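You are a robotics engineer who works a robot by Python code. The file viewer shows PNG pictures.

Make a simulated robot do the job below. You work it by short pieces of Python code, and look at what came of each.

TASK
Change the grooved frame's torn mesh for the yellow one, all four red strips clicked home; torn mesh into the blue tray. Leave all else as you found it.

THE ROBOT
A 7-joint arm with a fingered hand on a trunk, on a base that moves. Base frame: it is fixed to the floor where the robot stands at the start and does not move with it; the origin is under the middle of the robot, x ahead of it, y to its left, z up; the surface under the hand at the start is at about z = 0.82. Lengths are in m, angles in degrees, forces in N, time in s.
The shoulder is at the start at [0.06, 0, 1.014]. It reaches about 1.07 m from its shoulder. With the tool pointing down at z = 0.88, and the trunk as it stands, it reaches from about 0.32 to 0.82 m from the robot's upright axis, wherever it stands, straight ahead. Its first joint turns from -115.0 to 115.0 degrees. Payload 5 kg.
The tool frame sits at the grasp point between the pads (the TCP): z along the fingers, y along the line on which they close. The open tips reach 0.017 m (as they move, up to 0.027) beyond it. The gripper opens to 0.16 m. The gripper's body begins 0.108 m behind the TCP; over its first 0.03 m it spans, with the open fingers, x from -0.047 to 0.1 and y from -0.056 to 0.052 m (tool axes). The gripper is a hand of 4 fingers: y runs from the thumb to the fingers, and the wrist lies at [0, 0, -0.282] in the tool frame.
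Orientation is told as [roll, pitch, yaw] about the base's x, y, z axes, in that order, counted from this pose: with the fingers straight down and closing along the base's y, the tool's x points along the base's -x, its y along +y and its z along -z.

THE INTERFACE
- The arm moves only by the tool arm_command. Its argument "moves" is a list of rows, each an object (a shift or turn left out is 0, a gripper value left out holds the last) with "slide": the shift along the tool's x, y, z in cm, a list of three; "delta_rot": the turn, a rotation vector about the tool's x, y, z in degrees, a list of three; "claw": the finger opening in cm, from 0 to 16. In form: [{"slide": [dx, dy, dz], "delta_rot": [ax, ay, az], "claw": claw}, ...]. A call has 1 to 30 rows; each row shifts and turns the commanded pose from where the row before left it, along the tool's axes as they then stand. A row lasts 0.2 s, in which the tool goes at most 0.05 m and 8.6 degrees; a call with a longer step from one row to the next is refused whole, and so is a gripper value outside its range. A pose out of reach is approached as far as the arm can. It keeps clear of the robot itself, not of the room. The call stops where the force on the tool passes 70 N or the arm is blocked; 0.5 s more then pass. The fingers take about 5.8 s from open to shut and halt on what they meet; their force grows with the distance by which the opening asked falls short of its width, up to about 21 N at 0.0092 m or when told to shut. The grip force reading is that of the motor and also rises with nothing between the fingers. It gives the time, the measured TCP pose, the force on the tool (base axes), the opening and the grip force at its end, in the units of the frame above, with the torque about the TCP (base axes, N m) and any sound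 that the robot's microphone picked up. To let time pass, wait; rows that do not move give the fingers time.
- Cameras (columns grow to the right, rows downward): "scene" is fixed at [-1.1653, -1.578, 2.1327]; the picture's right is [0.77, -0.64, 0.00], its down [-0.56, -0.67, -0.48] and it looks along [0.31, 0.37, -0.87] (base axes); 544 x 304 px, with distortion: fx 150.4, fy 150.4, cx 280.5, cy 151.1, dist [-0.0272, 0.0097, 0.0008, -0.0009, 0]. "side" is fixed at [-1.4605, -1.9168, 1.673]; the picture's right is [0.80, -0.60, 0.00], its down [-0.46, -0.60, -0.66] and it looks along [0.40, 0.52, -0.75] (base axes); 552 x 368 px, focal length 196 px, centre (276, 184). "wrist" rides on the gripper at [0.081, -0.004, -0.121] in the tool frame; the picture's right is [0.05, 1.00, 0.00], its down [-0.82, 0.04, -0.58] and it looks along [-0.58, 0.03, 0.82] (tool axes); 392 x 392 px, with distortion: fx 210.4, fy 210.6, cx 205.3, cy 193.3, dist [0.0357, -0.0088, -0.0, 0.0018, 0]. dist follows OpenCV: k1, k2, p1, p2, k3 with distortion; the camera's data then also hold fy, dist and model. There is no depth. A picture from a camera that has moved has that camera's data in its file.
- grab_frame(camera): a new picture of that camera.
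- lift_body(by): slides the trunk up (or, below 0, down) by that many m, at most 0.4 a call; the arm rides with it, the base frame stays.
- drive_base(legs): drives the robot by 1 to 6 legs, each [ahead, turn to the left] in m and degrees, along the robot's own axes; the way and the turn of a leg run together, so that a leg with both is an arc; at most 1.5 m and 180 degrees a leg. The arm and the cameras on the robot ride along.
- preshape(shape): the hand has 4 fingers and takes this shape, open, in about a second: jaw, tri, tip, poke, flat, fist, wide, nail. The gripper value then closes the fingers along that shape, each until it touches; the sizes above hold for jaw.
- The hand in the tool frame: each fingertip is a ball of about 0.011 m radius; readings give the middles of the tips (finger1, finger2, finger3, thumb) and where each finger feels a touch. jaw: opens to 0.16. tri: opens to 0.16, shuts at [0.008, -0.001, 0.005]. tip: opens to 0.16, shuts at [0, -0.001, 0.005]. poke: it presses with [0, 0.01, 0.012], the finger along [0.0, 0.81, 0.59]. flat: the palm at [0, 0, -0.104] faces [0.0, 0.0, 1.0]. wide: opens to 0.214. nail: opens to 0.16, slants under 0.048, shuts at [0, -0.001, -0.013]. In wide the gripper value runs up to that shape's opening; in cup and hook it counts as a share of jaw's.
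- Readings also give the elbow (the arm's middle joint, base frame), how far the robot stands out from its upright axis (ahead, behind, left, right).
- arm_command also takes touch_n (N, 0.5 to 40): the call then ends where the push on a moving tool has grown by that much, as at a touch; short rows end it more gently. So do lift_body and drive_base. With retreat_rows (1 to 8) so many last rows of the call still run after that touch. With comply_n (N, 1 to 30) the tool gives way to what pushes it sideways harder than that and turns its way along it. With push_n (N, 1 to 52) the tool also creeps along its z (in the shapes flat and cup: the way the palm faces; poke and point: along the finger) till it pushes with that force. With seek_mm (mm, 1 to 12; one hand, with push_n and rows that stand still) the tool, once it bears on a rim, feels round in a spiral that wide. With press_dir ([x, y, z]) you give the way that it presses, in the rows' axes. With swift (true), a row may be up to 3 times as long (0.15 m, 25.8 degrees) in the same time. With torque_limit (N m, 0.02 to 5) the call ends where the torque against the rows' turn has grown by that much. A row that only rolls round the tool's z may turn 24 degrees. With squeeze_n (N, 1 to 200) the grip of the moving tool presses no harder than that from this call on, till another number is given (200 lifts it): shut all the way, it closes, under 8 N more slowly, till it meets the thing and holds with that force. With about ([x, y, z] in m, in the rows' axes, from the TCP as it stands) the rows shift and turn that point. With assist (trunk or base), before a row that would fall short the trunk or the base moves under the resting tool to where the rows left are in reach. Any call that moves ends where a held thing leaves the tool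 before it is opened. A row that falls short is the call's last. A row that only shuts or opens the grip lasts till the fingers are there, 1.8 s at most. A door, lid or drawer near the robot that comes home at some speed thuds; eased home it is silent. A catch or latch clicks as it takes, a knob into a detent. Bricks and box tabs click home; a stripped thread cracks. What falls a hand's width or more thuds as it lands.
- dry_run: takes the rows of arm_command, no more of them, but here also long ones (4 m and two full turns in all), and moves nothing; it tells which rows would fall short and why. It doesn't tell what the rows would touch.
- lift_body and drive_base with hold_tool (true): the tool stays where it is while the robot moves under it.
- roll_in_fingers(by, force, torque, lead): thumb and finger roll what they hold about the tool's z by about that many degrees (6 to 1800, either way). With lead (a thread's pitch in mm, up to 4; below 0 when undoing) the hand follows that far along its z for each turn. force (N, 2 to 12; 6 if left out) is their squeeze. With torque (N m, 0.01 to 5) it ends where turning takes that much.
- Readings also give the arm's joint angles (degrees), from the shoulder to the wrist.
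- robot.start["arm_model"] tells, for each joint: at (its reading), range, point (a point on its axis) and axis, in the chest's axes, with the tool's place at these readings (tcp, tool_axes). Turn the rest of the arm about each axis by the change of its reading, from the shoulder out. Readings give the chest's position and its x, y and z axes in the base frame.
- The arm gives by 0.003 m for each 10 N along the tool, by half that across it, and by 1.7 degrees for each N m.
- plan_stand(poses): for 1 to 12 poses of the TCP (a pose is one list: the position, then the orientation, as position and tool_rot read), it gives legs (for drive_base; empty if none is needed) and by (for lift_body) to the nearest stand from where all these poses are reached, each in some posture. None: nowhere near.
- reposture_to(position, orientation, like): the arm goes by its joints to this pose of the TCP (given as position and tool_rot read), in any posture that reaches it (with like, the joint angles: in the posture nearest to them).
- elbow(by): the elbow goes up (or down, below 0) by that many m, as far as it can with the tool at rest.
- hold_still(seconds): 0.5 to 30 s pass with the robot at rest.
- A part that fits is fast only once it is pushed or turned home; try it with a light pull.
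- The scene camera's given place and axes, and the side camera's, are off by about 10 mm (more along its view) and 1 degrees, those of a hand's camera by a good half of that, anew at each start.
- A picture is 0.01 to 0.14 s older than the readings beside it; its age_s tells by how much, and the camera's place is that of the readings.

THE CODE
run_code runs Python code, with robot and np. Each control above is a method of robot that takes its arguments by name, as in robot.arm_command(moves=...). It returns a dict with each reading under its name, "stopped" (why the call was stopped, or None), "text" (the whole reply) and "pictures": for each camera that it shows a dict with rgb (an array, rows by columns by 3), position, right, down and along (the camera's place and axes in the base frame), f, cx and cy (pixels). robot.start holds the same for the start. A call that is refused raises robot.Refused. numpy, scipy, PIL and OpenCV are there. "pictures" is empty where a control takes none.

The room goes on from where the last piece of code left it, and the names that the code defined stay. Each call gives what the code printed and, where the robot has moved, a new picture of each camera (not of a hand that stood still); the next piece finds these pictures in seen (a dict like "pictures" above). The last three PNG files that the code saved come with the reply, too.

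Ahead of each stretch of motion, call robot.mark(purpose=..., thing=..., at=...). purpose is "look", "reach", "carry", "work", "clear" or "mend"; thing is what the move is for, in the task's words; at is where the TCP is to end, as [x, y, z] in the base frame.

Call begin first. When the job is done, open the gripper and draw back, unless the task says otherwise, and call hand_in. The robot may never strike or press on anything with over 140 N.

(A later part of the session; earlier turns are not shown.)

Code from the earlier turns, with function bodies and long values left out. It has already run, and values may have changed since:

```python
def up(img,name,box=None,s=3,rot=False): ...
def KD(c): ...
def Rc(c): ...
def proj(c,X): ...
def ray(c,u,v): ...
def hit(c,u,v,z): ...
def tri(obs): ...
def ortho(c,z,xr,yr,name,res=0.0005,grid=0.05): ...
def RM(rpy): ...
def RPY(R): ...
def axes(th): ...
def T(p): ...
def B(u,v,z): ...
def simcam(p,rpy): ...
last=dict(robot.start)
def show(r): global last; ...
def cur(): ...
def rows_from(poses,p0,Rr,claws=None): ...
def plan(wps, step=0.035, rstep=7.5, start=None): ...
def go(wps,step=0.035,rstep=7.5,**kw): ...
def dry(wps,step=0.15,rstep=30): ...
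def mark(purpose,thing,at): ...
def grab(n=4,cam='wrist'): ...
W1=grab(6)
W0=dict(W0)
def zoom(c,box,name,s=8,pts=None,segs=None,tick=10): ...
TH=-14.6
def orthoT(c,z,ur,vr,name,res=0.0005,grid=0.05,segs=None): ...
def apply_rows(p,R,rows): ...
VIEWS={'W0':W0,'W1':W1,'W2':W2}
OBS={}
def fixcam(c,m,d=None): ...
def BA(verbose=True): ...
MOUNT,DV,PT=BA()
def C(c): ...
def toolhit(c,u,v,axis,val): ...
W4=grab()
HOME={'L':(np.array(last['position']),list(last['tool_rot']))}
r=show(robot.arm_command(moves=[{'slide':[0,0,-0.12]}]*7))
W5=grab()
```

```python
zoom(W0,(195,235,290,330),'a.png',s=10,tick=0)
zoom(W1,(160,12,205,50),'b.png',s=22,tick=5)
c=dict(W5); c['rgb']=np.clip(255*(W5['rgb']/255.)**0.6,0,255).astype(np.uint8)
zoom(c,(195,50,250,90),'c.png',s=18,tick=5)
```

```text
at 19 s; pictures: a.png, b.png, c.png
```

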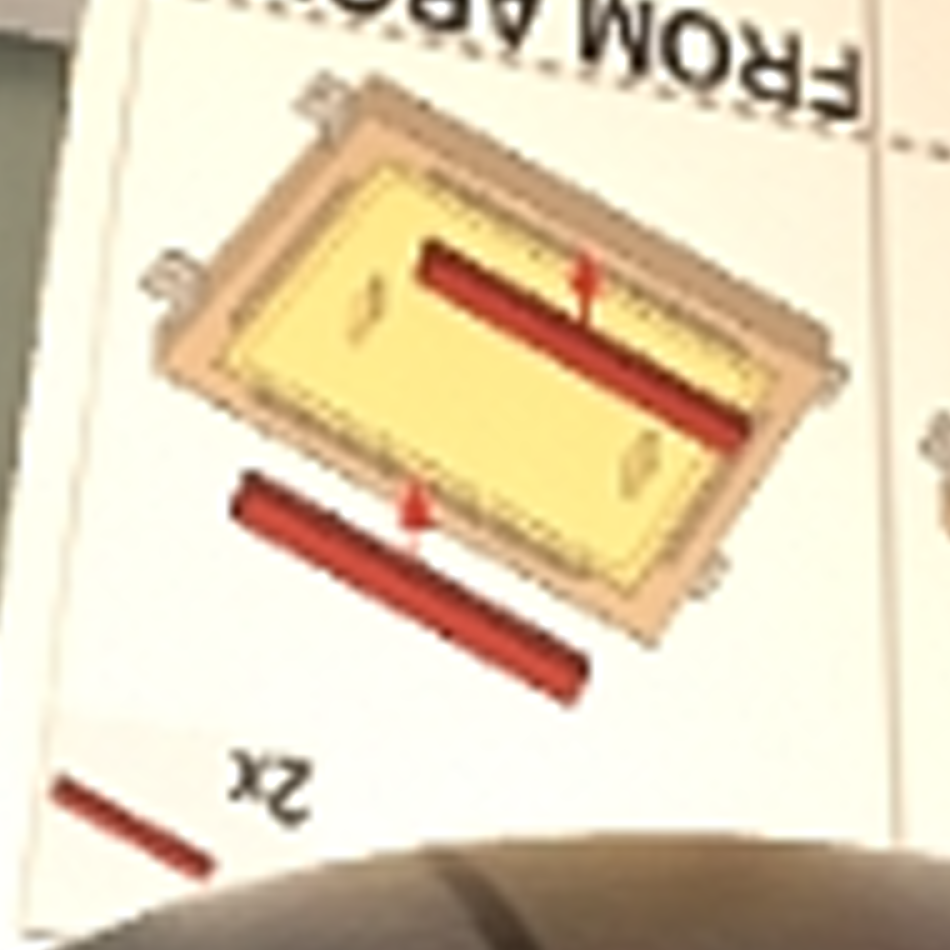

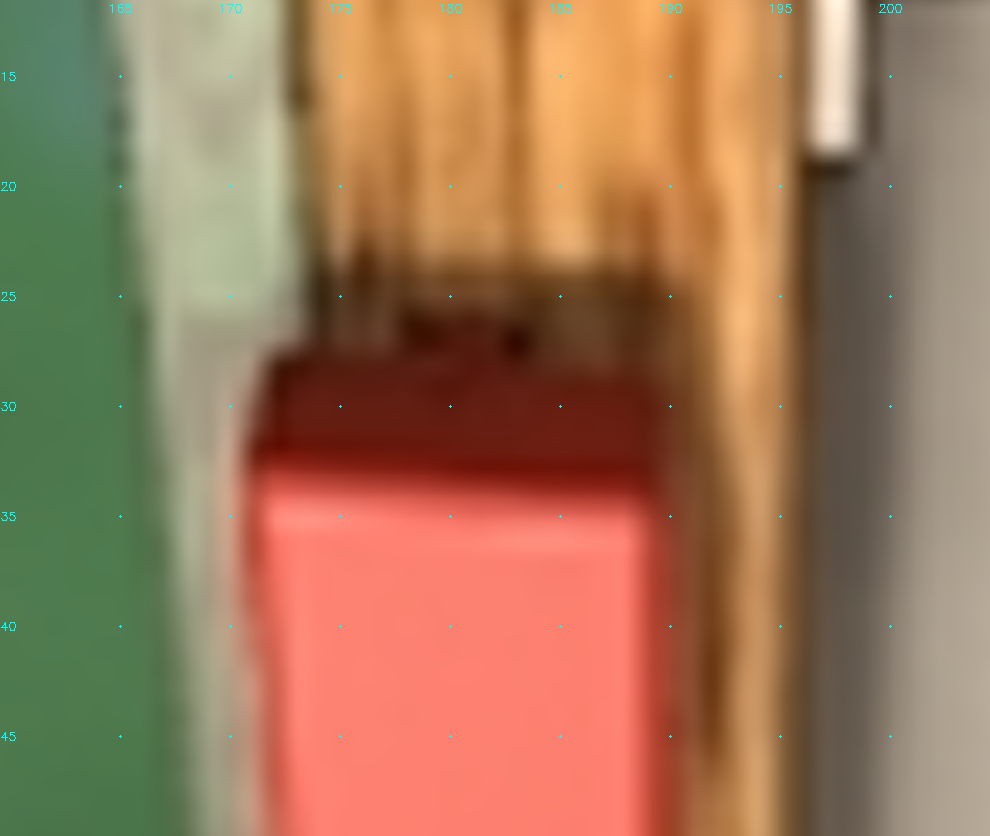

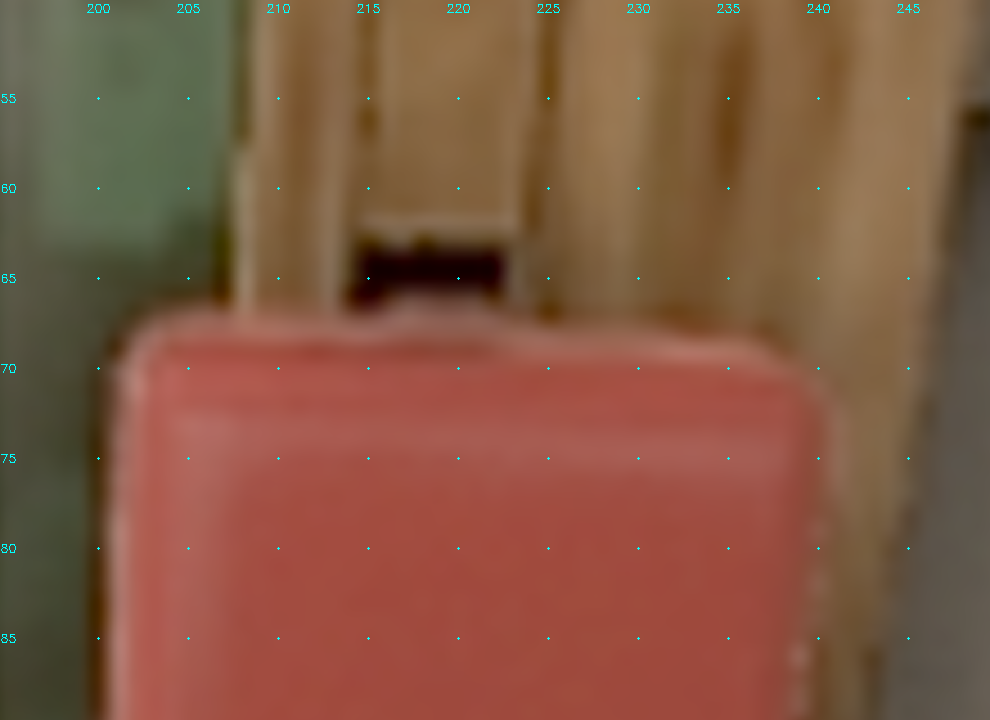

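```python
mark('carry','left red strip',B(0.548,0.36,0.84))
r=go([(B(0.4826,0.168,0.885),[0,0,TH],None,0.007),(B(0.492,0.195,0.897),[0,0,TH],None,0.02),(B(0.54,0.335,0.885),[0,0,TH],None,0.03),(B(0.548,0.36,0.868),[0,0,TH],None,0.02),(B(0.548,0.36,0.852),[0,0,TH],None,0.008)])
r=go([(B(0.548,0.36,0.835),[0,0,TH],None,0.001)],touch_n=2.0)
W6=grab(); up(W6['rgb'],'w.png',s=3)
```

```text
t 21.8 stop None | uvz [0.5466 0.3617 0.8523] rot [-0.1, 0.0, -14.2] F [-0.1, -1.0, 0.6] M [0.03, 0.02, -0.01] w 0.0187 gf 20.7
    touch : [[0.0302, 0.0103, 0.0055], [0.0011, 0.0097, 0.0058], [-0.0304, 0.0109, 0.0056], [0.0002, -0.0116, 0.0054]]
    joints allow a turn about the tool's z of : [220.0, -120.0]
t 24.2 stop stopped in row 10: the force on the tool changed by as much as was asked; the commanded pose now lies on the row's line, as far along as the tool got | uvz [0.5477 0.3605 0.8447] rot [-0.1, -0.2, -14.7] F [-0.1, -0.1, 0.9] M [0.02, 0.01, -0.02] w 0.0188 gf 20.8
    touch : [[0.0292, 0.0103, 0.0053], [-0.0005, 0.0095, 0.0056], [-0.0295, 0.0111, 0.0058], [0.0001, -0.0122, 0.0071]]
    joints allow a turn about the tool's z of : [220.0, -120.0]
    stopped in row 10 : the force on the tool changed by as much as was asked; the commanded pose now lies on the row's line, as far along as the tool got
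at 24 s; pictures: scene, wrist, side, w.png
```

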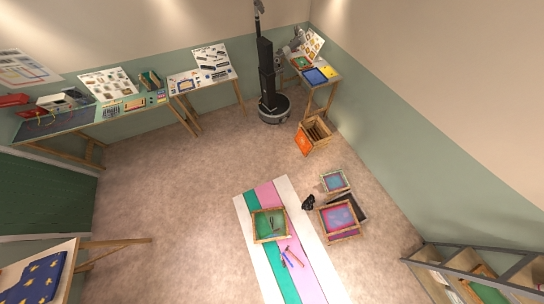

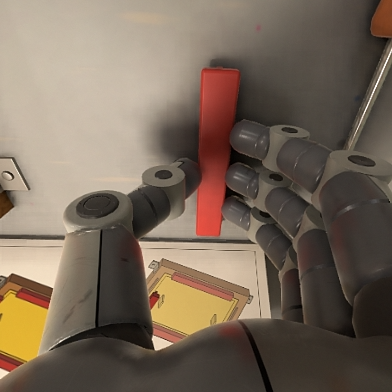

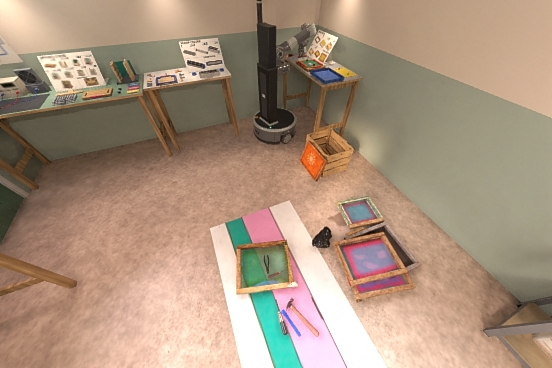

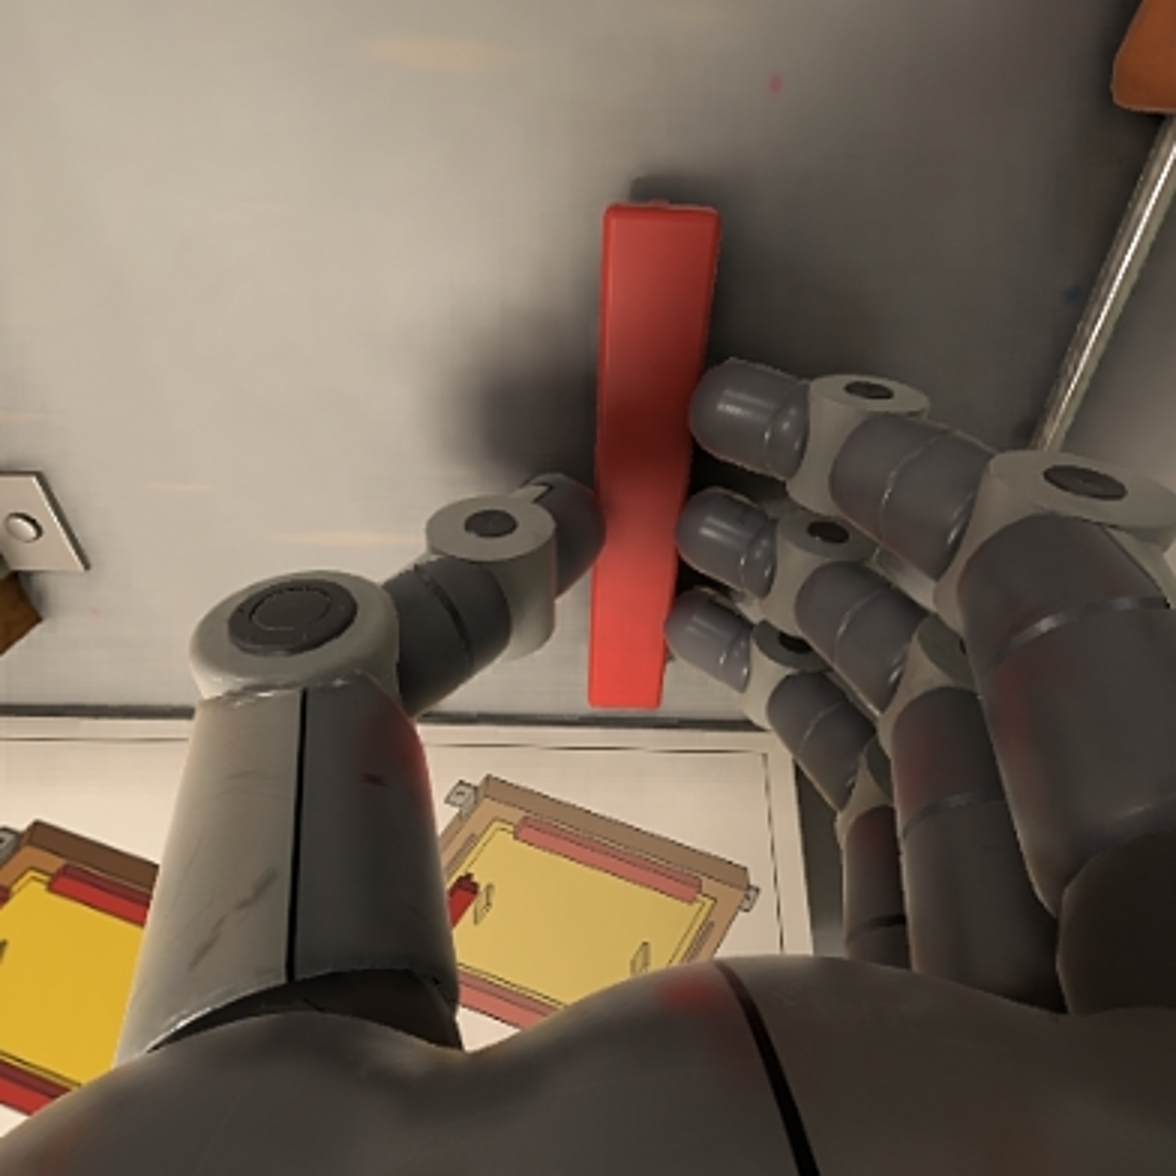

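```python
g=robot.grab_frame(camera='wrist'); print(g.keys()); print(g['text'])
W6c=C(W6)
for n,a,b in (('pink dot',(258.2,27.5),None),):
    pass
zoom(W6,(0,140,70,220),'a.png',s=12,pts=proj(W6c,np.array([PT['screw FL'],PT['bracket FL near']])))
zoom(W6,(190,10,280,100),'b.png',s=11)
zoom(W6,(130,250,260,345),'c.png',s=8)
```

```text
dict_keys(['stopped', 'text', 'taken', 'pictures'])
taken
at 24 s; pictures: a.png, b.png, c.png
```

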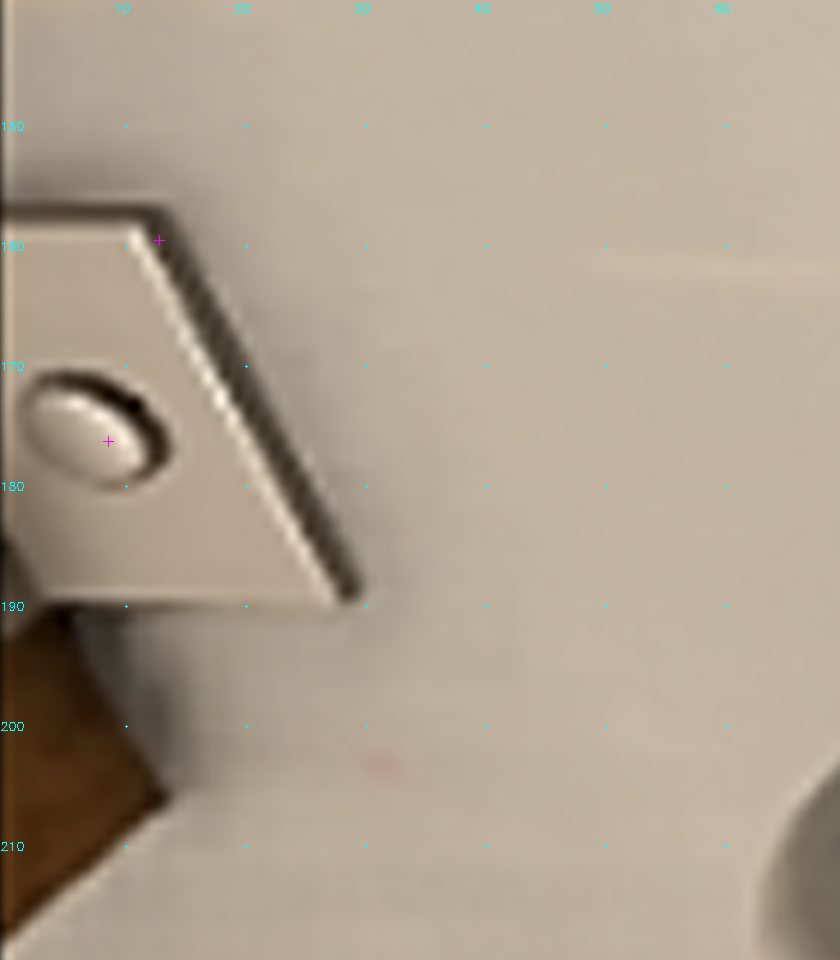

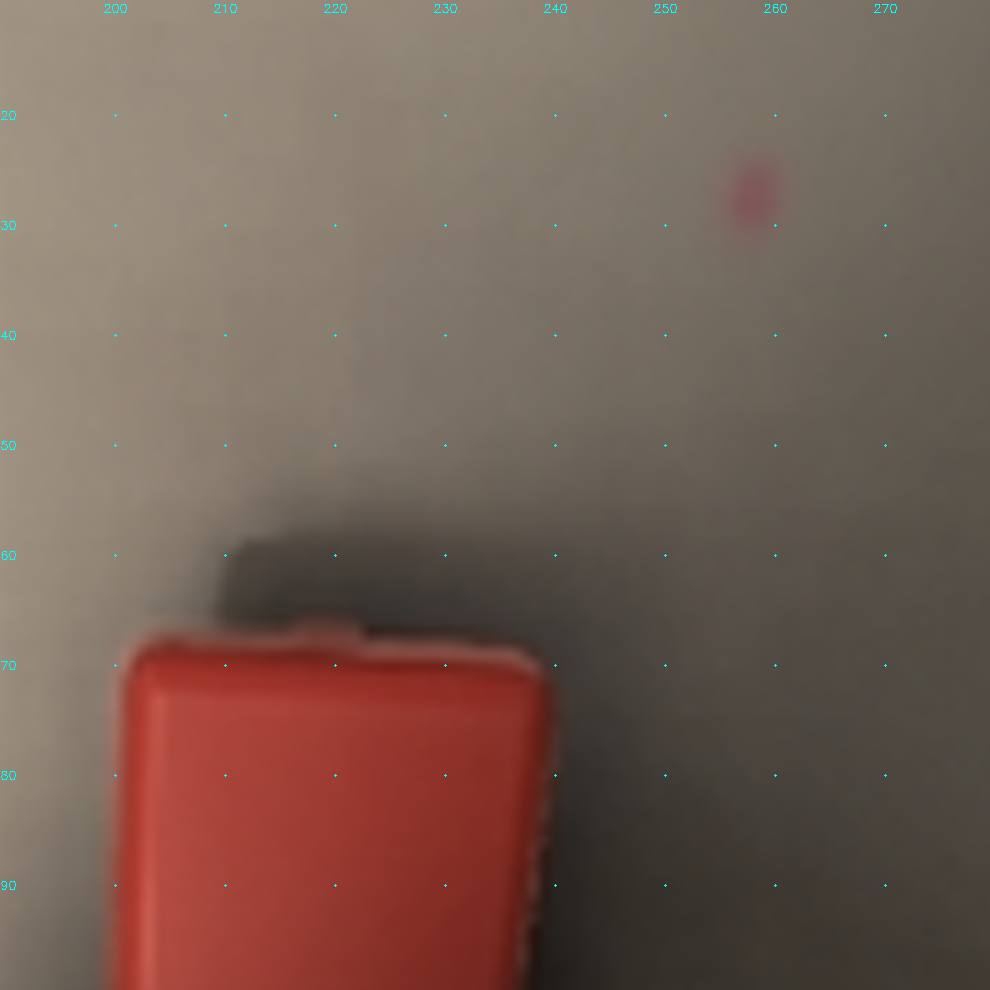

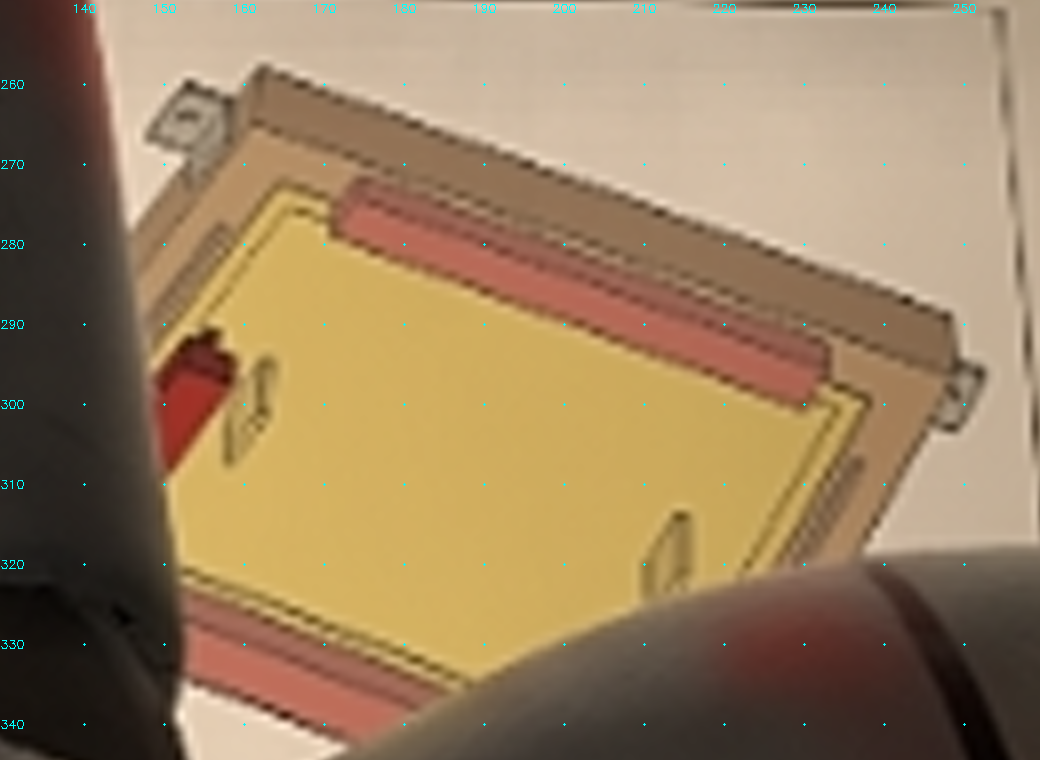

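```python
r=show(robot.hold_still(seconds=0.6))
```

```text
t 24.8 stop None | uvz [0.5477 0.3606 0.8447] rot [-0.1, -0.2, -14.7] F [0.5, 0.4, -0.2] M [0.05, -0.05, 0.02] w 0.0188 gf 21.2
    mean force : [0.02, 0.07, 0.74]
    touch : [[0.0301, 0.0089, 0.0055], [-0.0001, 0.0102, 0.0062], [-0.0302, 0.0103, 0.0067], [0.0001, -0.0122, 0.0057]]
at 25 s; pictures: scene, wrist, side
```

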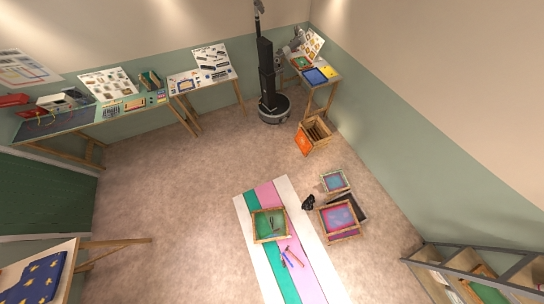

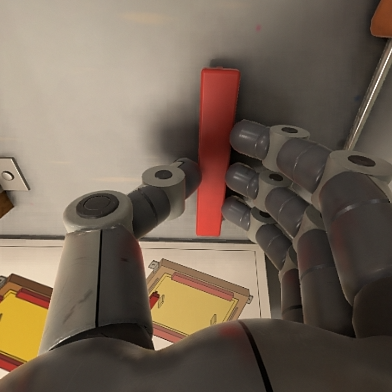

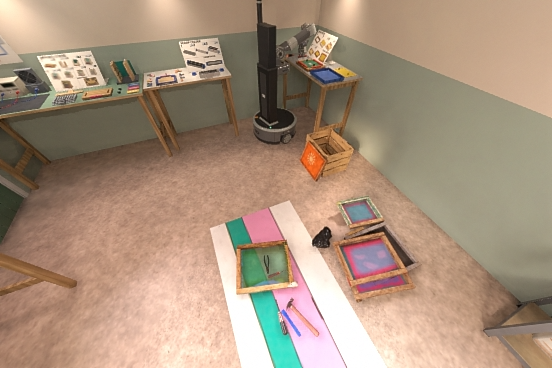

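```python
PARK={'L':(np.array(last['position']),list(last['tool_rot']))}
mark('clear','left red strip',B(0.548,0.36,0.88))
r=show(robot.arm_command(moves=[{'claw':1.6},{'claw':2.0},{'claw':2.4},{'claw':3.0}]))
W7=grab(); zoom(W7,(120,50,320,280),'a.png',s=5,tick=20)
```

```text
t 26.3 stop None | uvz [0.5477 0.3606 0.8445] rot [-0.1, -0.2, -14.7] F [0.3, -0.2, 0.9] M [0.04, -0.02, 0.0] w 0.0309 gf 0.1
    mean force : [0.22, -0.05, 0.65]
    joints allow a turn about the tool's z of : [220.0, -120.0]
at 26 s; pictures: scene, wrist, side, a.png
```

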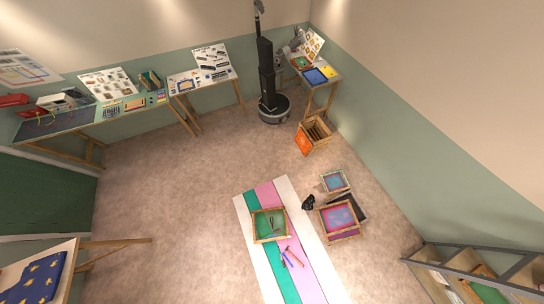

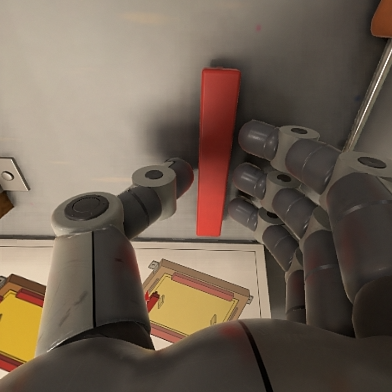

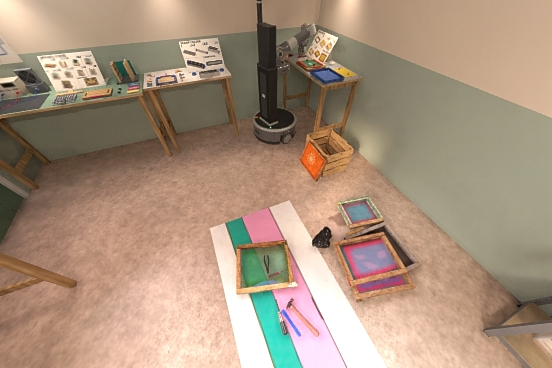

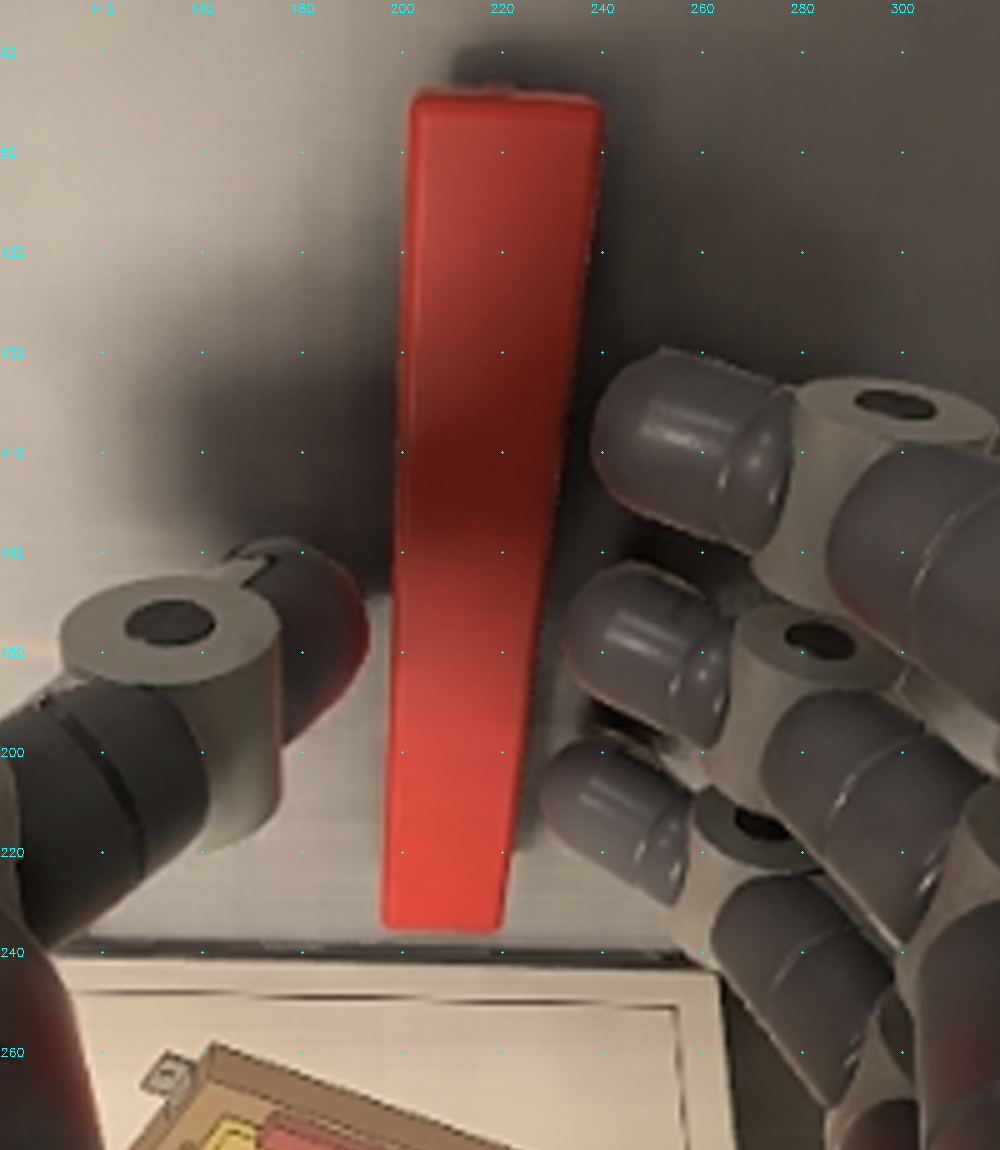

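```python
Y0=TH; Y1=TH-90; Y2=TH-180
wps=[(B(0.548,0.3605,0.875),[0,0,Y0],3.0,0.015),(B(0.545,0.33,0.905),[0,0,Y0-12]),(B(0.56,0.09,0.912),[0,0,Y1+12]),(B(0.585,0.0354,0.895),[0,0,Y1],None,0.02)]
dry(wps)
r=go(wps[:1])
mark('reach','far long red strip',B(0.585,0.0354,0.866))
r=go(wps[1:])
print(r['joint angles'],r['elbow'])
W8=grab(); up(W8['rgb'],'w.png',s=3)
```

```text
every row is in reach
fingertips at the last pose, as now bent (base frame): [[0.606, -0.091, 0.89], [0.6, -0.12, 0.89], [0.592, -0.149, 0.89], [0.549, -0.107, 0.892]]
t 27.3 stop None | uvz [0.5486 0.3591 0.875 ] rot [-0.1, -0.2, -14.7] F [0.3, 0.4, 0.3] M [-0.05, -0.05, -0.01] w 0.031 gf 0.1
    joints allow a turn about the tool's z of : [220.0, -120.0]
t 30.8 stop None | uvz [0.585  0.0359 0.8969] rot [-0.2, 0.1, -104.5] F [0.4, 0.3, -0.6] M [0.01, -0.03, 0.0] w 0.0314 gf 0.0
    joints allow a turn about the tool's z of : [180.0, -180.0]
[67.1, 56.2, 85.5, 101.7, -86.0, 95.7, 15.8] [0.2222, -0.2806, 1.2274]
at 31 s; pictures: scene, wrist, side, w.png
```

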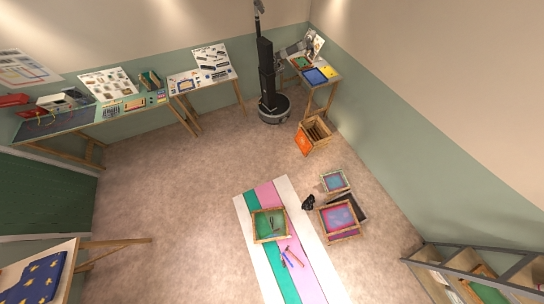

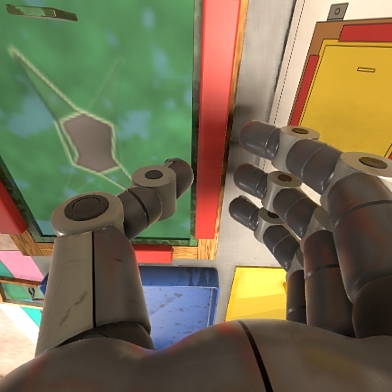

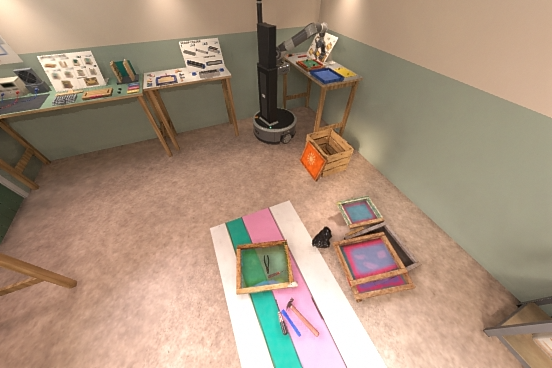

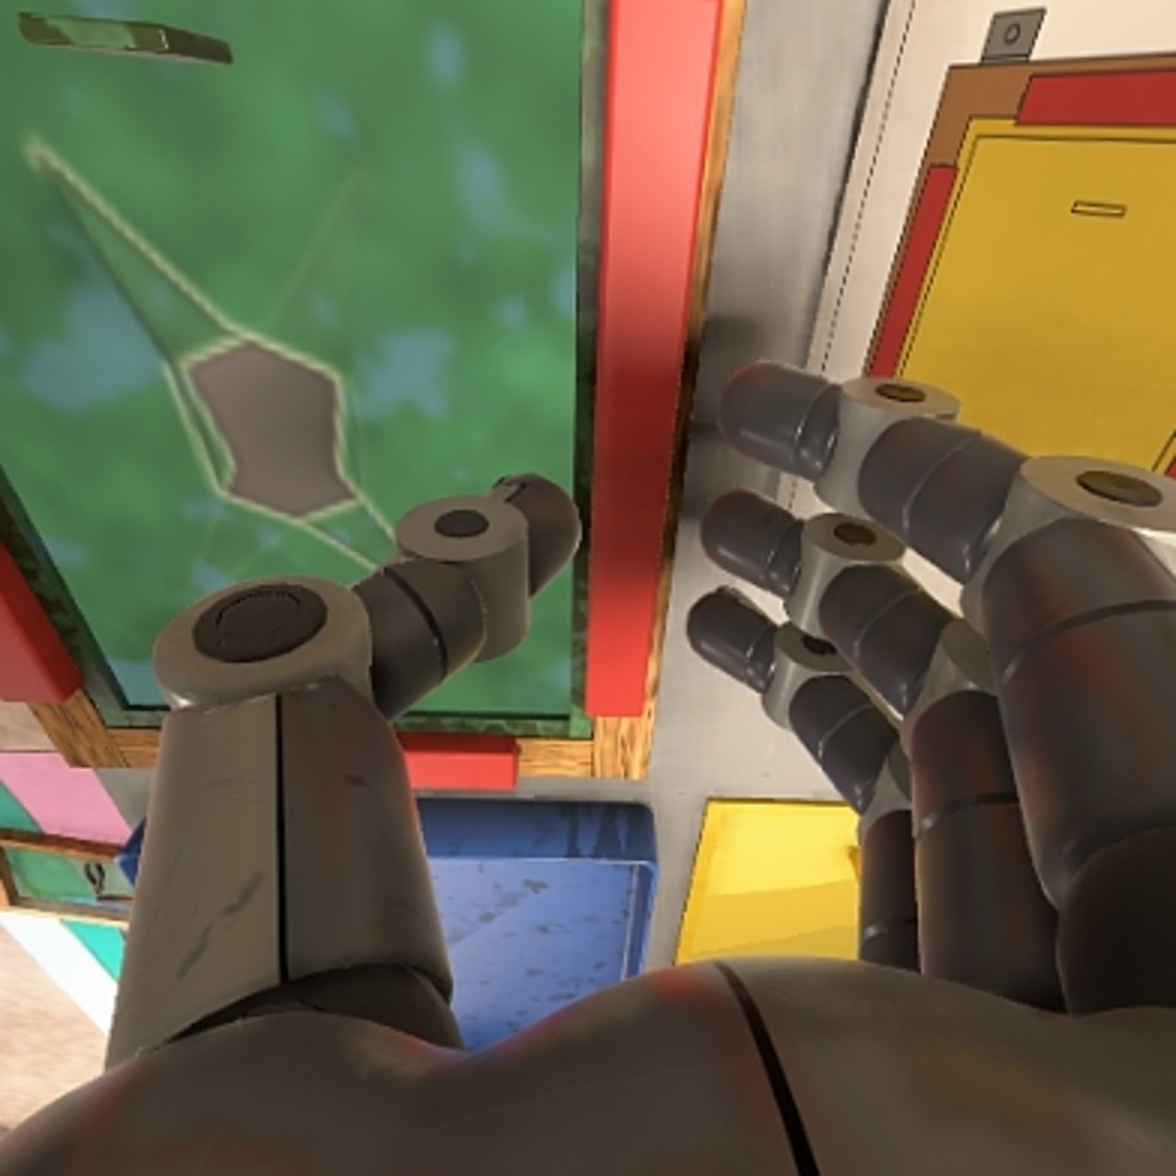

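```python
pp=proj(C(W8),np.array(list(PT.values())))
zoom(W8,(130,195,260,290),'a.png',s=9,pts=pp)
zoom(W8,(0,0,140,185),'b.png',s=6,pts=pp)
zoom(W4,(150,205,260,280),'c.png',s=9,pts=proj(C(W4),np.array(list(PT.values()))))
```

```text
at 31 s; pictures: a.png, b.png, c.png
```

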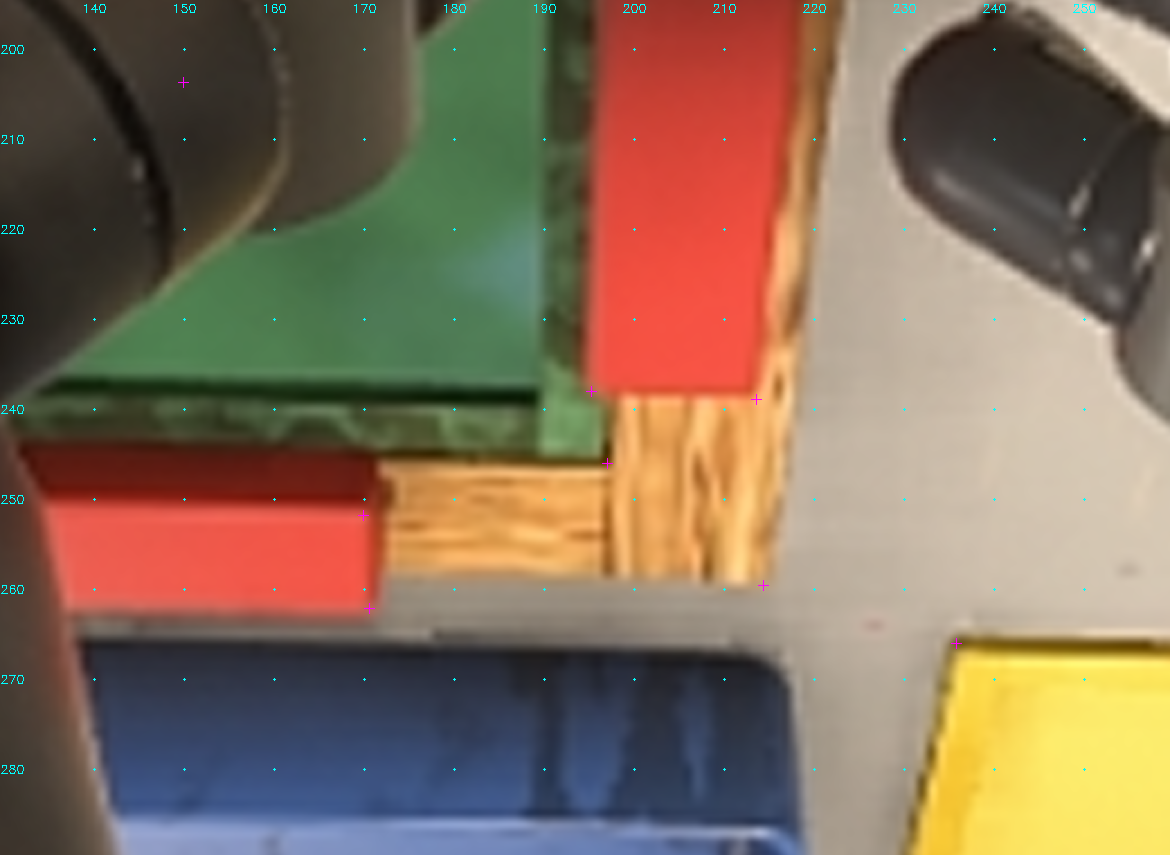

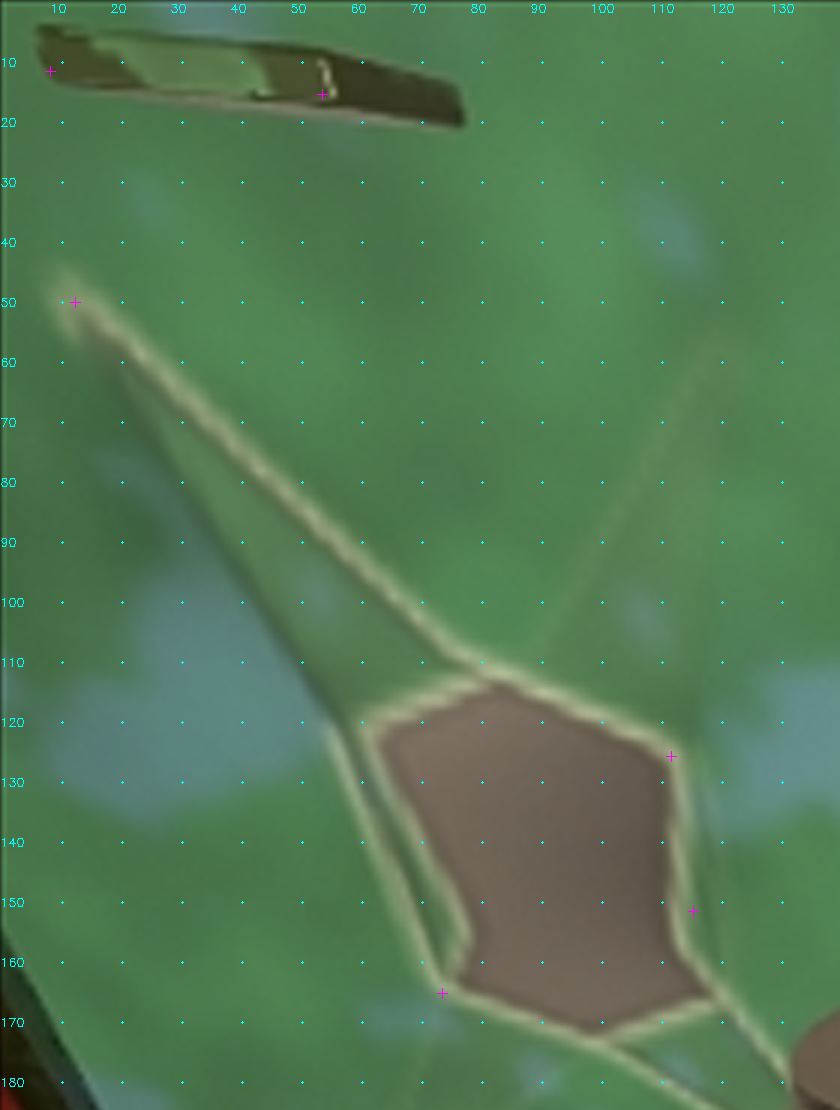

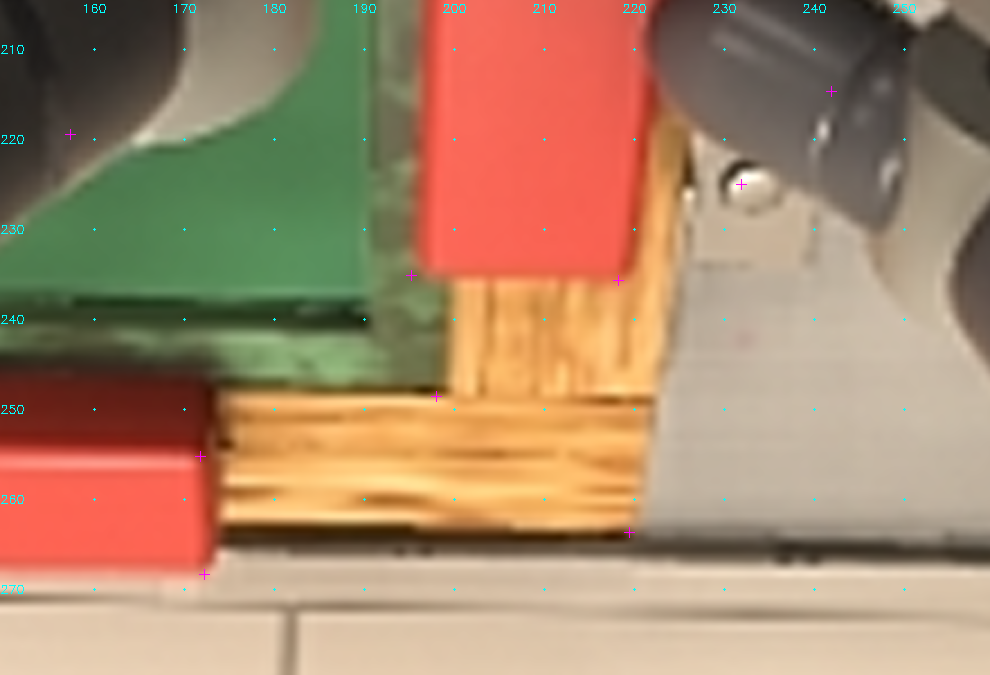

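```python
VIEWS.update({'W4':W4,'W6':W6,'W8':W8})
for k,p in {'frame FR':(215.2,259.4),'rebate FR':(197.2,246.0),'far strip R far':(213.5,238.5),'far strip R near':(194.7,238.3),'tear N':(73,164.3),'tear F':(112.3,124.5),'yellow NL':(235.5,267.0),'tabL top far':(54,12.3),'tabL top near':(7,8.3),'spot':(111,38.7)}.items(): OBS[k]['W8']=p
for k,p in {'frame FL':(220.8,263.3),'rebate FL':(199.4,248.5),'far strip L far':(173,268),'far strip L near':(172.6,254.6),'left strip far in':(195.9,235.2),'left strip far out':(219.3,235.4),'screw FL':(233,225.4),'bracket NL far':(275.3,58)}.items(): OBS[k]['W4']=p
for k,p in {'screw FL':(6.7,176),'bracket FL near':(11,158.2)}.items(): OBS[k]['W6']=p
MOUNT,DV,PT=BA()
r=go([(B(0.5853,0.0354,0.872),[0,0,Y1],None,0.006),(B(0.5853,0.0354,0.862),[0,0,Y1],None,0.0012)],touch_n=2.5)
```

```text
mount mm [-4.1 -5.6 -3.7] deg [-0.55  0.26 -0.03] sd [0.8 0.7 1.2] [0.12 0.18 0.19] cost 213.6360692052745
W0 [ 0.2  0.2 -0.1] [ 0.05 -0.   -0.03]
W1 [ 0.1  0.8 -0.1] [ 0.02 -0.02  0.19]
W2 [-0.4 -0.2  0.5] [-0.01  0.02 -0.01]
W4 [ 0.2 -0.6 -0.2] [-0.08 -0.01 -0.03]
W6 [-0.   0.  -0.1] [ 0.01  0.01 -0.  ]
W8 [-0.  -0.2  0. ] [ 0.04  0.03 -0.03]
frame FR               [ 0.601  -0.1142  0.8463]
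frame FL               [0.6003 0.1854 0.8463]
rebate FR              [ 0.5773 -0.0893  0.8464]
rebate FL              [0.5766 0.1611 0.8464]
far strip R far        [ 0.595  -0.0634  0.8579]
far strip R near       [ 0.5743 -0.0632  0.8579]
far strip L far        [0.5944 0.1349 0.8579]
far strip L near       [0.5737 0.1353 0.8578]
right strip far in     [ 0.5453 -0.0875  0.8579]
right strip far out    [ 0.5454 -0.1067  0.8579]
left strip far in      [0.545  0.1575 0.858 ]
left strip near in     [0.4172 0.1574 0.8578]
tear FR                [ 0.5253 -0.0261  0.8462]
tear NL                [0.4462 0.1015 0.8464]
tear F                 [0.5022 0.0542 0.8459]
tear N                 [0.46   0.0158 0.8462]
tabL top near          [0.4694 0.1207 0.8698]
tabL top far           [0.4935 0.1207 0.8694]
tabR top far           [ 0.494  -0.0488  0.8699]
spot                   [0.5207 0.1118 0.8468]
yellow NL              [ 0.6375 -0.1615  0.8217]
left strip far out     [0.5448 0.1785 0.8579]
left strip near out    [0.4168 0.1783 0.8579]
screw FL               [0.5662 0.1977 0.8214]
bracket FL near        [0.5511 0.2069 0.8201]
bracket NL far         [0.4112 0.207  0.82  ]
dot1                   [0.4985 0.2155 0.8174]
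dot2                   [0.4881 0.0181 0.8174]
rim NL in              [0.396  0.1511 0.8453]
[-0.  -0.5 -0.1 -0.1 -0.2  0.6 -0.5  0. ]
t 33.8 stop stopped in row 13: the force on the tool changed by as much as was asked; the commanded pose now lies on the row's line, as far along as the tool got | uvz [0.5864 0.035  0.8659] rot [0.1, 0.1, -104.3] F [-0.3, -0.8, 2.9] M [-0.01, 0.06, -0.02] w 0.0293 gf 0.1
    touch : [None, None, None, [-0.0013, -0.0304, 0.0189]]
    joints allow a turn about the tool's z of : [150.0, -190.0]
    stopped in row 13 : the force on the tool changed by as much as was asked; the commanded pose now lies on the row's line, as far along as the tool got
at 34 s; pictures: scene, wrist, side
```

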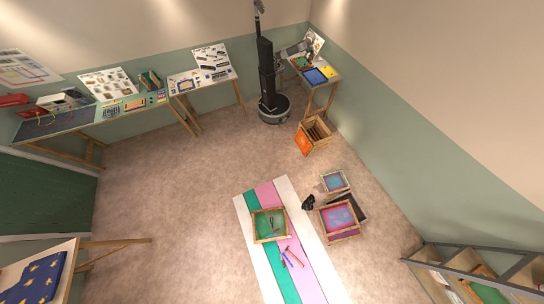

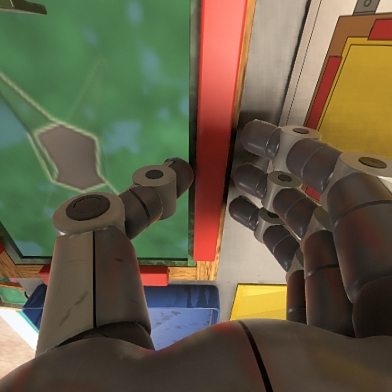

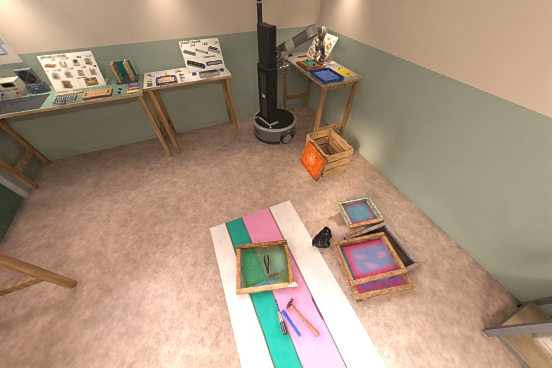

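```python
del OBS['spot']['W8']
MOUNT,DV,PT=BA(False)
def grip_pull(key,name):
    r=show(robot.arm_command(moves=[{'claw':0},{}]))
    c0=grab(2); HOME[key]=(np.array(last['position']),list(last['tool_rot'])); GP[key]=c0
    if not(0.016<r['gripper_width']<0.022 and r['gripper_force']>15): print('BAD GRIP'); return
    mark('work',name,np.array(last['position'])+[0,0,0.02])
    r=show(robot.arm_command(moves=[{'slide':[0,0,-0.13]}]*7))
    c=grab(2); GP[key+'up']=c
    zoom(c,(120,0,320,290),'a.png',s=4,tick=20)
GP={'L':W4,'Lup':W5}
grip_pull('F','far long red strip')
```

```text
mount mm [-3.9 -6.2 -3.8] deg [-0.66  0.17 -0.13] sd [0.8 0.7 1.1] [0.12 0.18 0.19] cost 25.934172816540844
W0 [ 0.2  0.  -0.2] [ 0.03 -0.01 -0.08]
W1 [0.  0.9 0. ] [ 0.04 -0.02  0.13]
W2 [-0.4 -0.2  0.6] [-0.01  0.01 -0.04]
W4 [ 0.3 -0.6 -0.2] [-0.07 -0.02 -0.04]
W6 [ 0. -0. -0.] [-0. -0.  0.]
W8 [-0.2 -0.1 -0.2] [0.05 0.02 0.07]
[ 0.2 -0.5  0.1 -0.2 -0.1  0.4 -0.4 -0. ]
t 35.1 stop None | uvz [0.5866 0.0348 0.8658] rot [0.1, 0.1, -104.4] F [-1.4, 0.2, 1.8] M [0.08, 0.1, -0.04] w 0.0179 gf 21.4
    mean force : [-0.56, 0.14, 2.05]
    touch : [[0.031, 0.0109, 0.0082], [0.0001, 0.0101, 0.0056], [-0.03, 0.0098, 0.0054], [0.0, -0.0135, 0.007]]
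    joints allow a turn about the tool's z of : [150.0, -190.0]
t 36.8 stop None | uvz [0.5869 0.0356 0.8745] rot [0.2, 0.0, -104.3] F [-0.9, -1.1, 0.0] M [0.0, 0.05, -0.01] w 0.0178 gf 21.2
    touch : [[0.0303, 0.0091, 0.0056], [0.0003, 0.0099, 0.0057], [-0.0305, 0.0099, 0.0051], [0.0001, -0.012, 0.0064]]
    joints allow a turn about the tool's z of : [150.0, -190.0]
    heard : pop
at 37 s; pictures: scene, wrist, side, a.png
```

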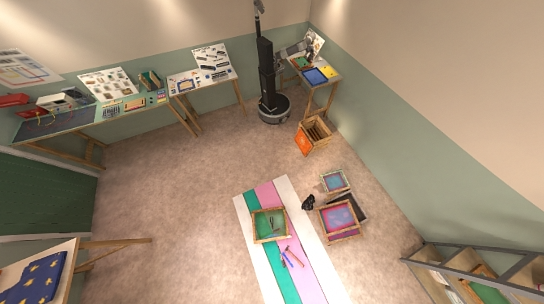

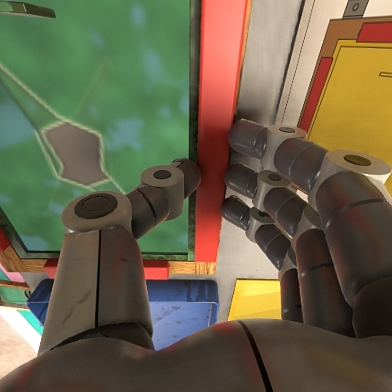

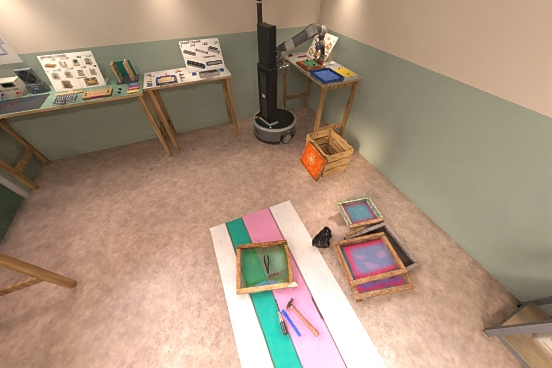

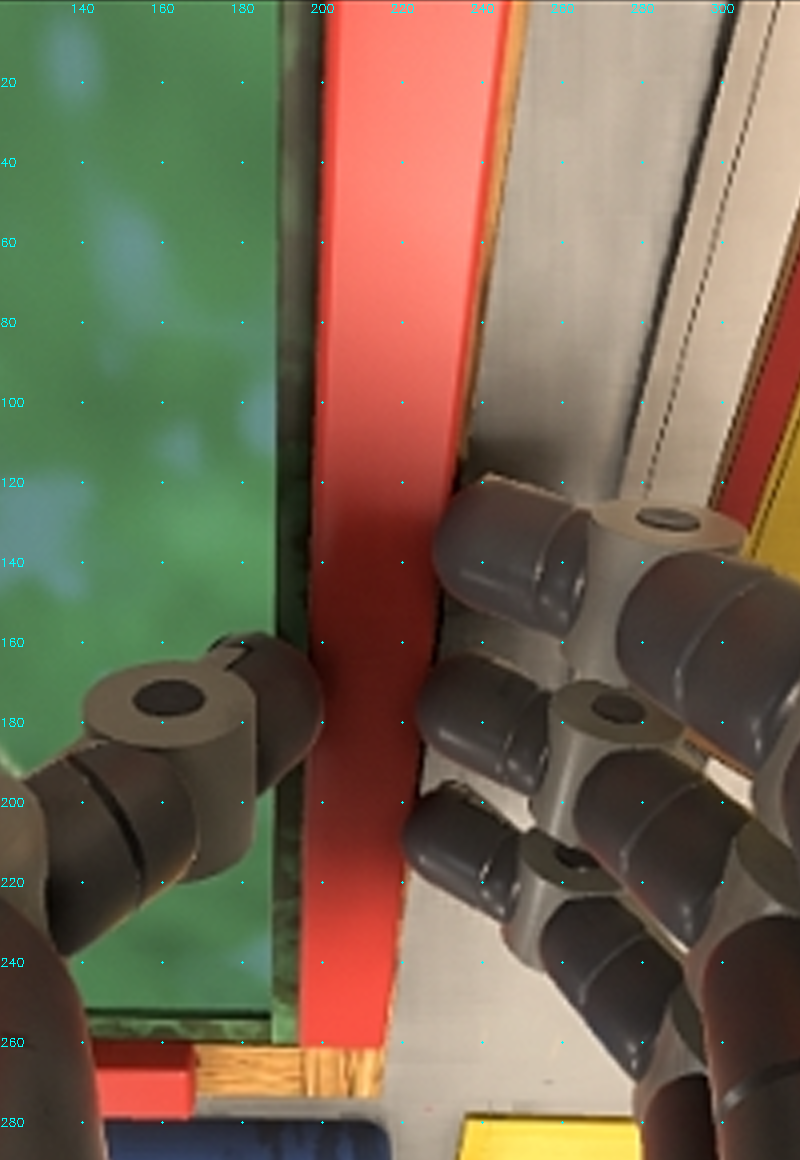

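```python
print(T(hit(C(W6),371,27,0.832)),T(hit(C(W1),375.5,70,0.832)))
mark('carry','far long red strip',B(0.433,0.315,0.8445))
r=go([(B(0.5868,0.0355,0.888),[0,0,Y1],None,0.007),(B(0.575,0.06,0.91),None,None,0.02),(B(0.46,0.265,0.912),None,None,0.032),(B(0.436,0.312,0.888),None,None,0.02),(B(0.433,0.315,0.853),None,None,0.012)])
print(r['joint angles'],r['elbow'])
W9=grab(); up(W9['rgb'],'w.png',s=3)
orthoT(C(W9),0.8175,(0.28,0.65),(0.1,0.45),'a.png')
```

```text
[0.46147857 0.4350723  0.832     ] [0.46162945 0.43582843 0.832     ]
t 40.9 stop None | uvz [0.4326 0.3157 0.8533] rot [-0.4, 0.2, -105.0] F [0.5, -0.3, -0.5] M [0.0, 0.01, 0.0] w 0.0178 gf 20.6
    touch : [[0.0296, 0.0093, 0.006], [-0.0001, 0.0098, 0.0058], [-0.0298, 0.0103, 0.0064], [-0.0003, -0.0123, 0.0056]]
    joints allow a turn about the tool's z of : [110.0, -230.0]
[35.9, 55.9, 85.2, 113.2, -84.4, 87.1, 60.6] [0.3448, -0.1575, 1.2268]
at 41 s; pictures: scene, wrist, side, w.png, a.png
```

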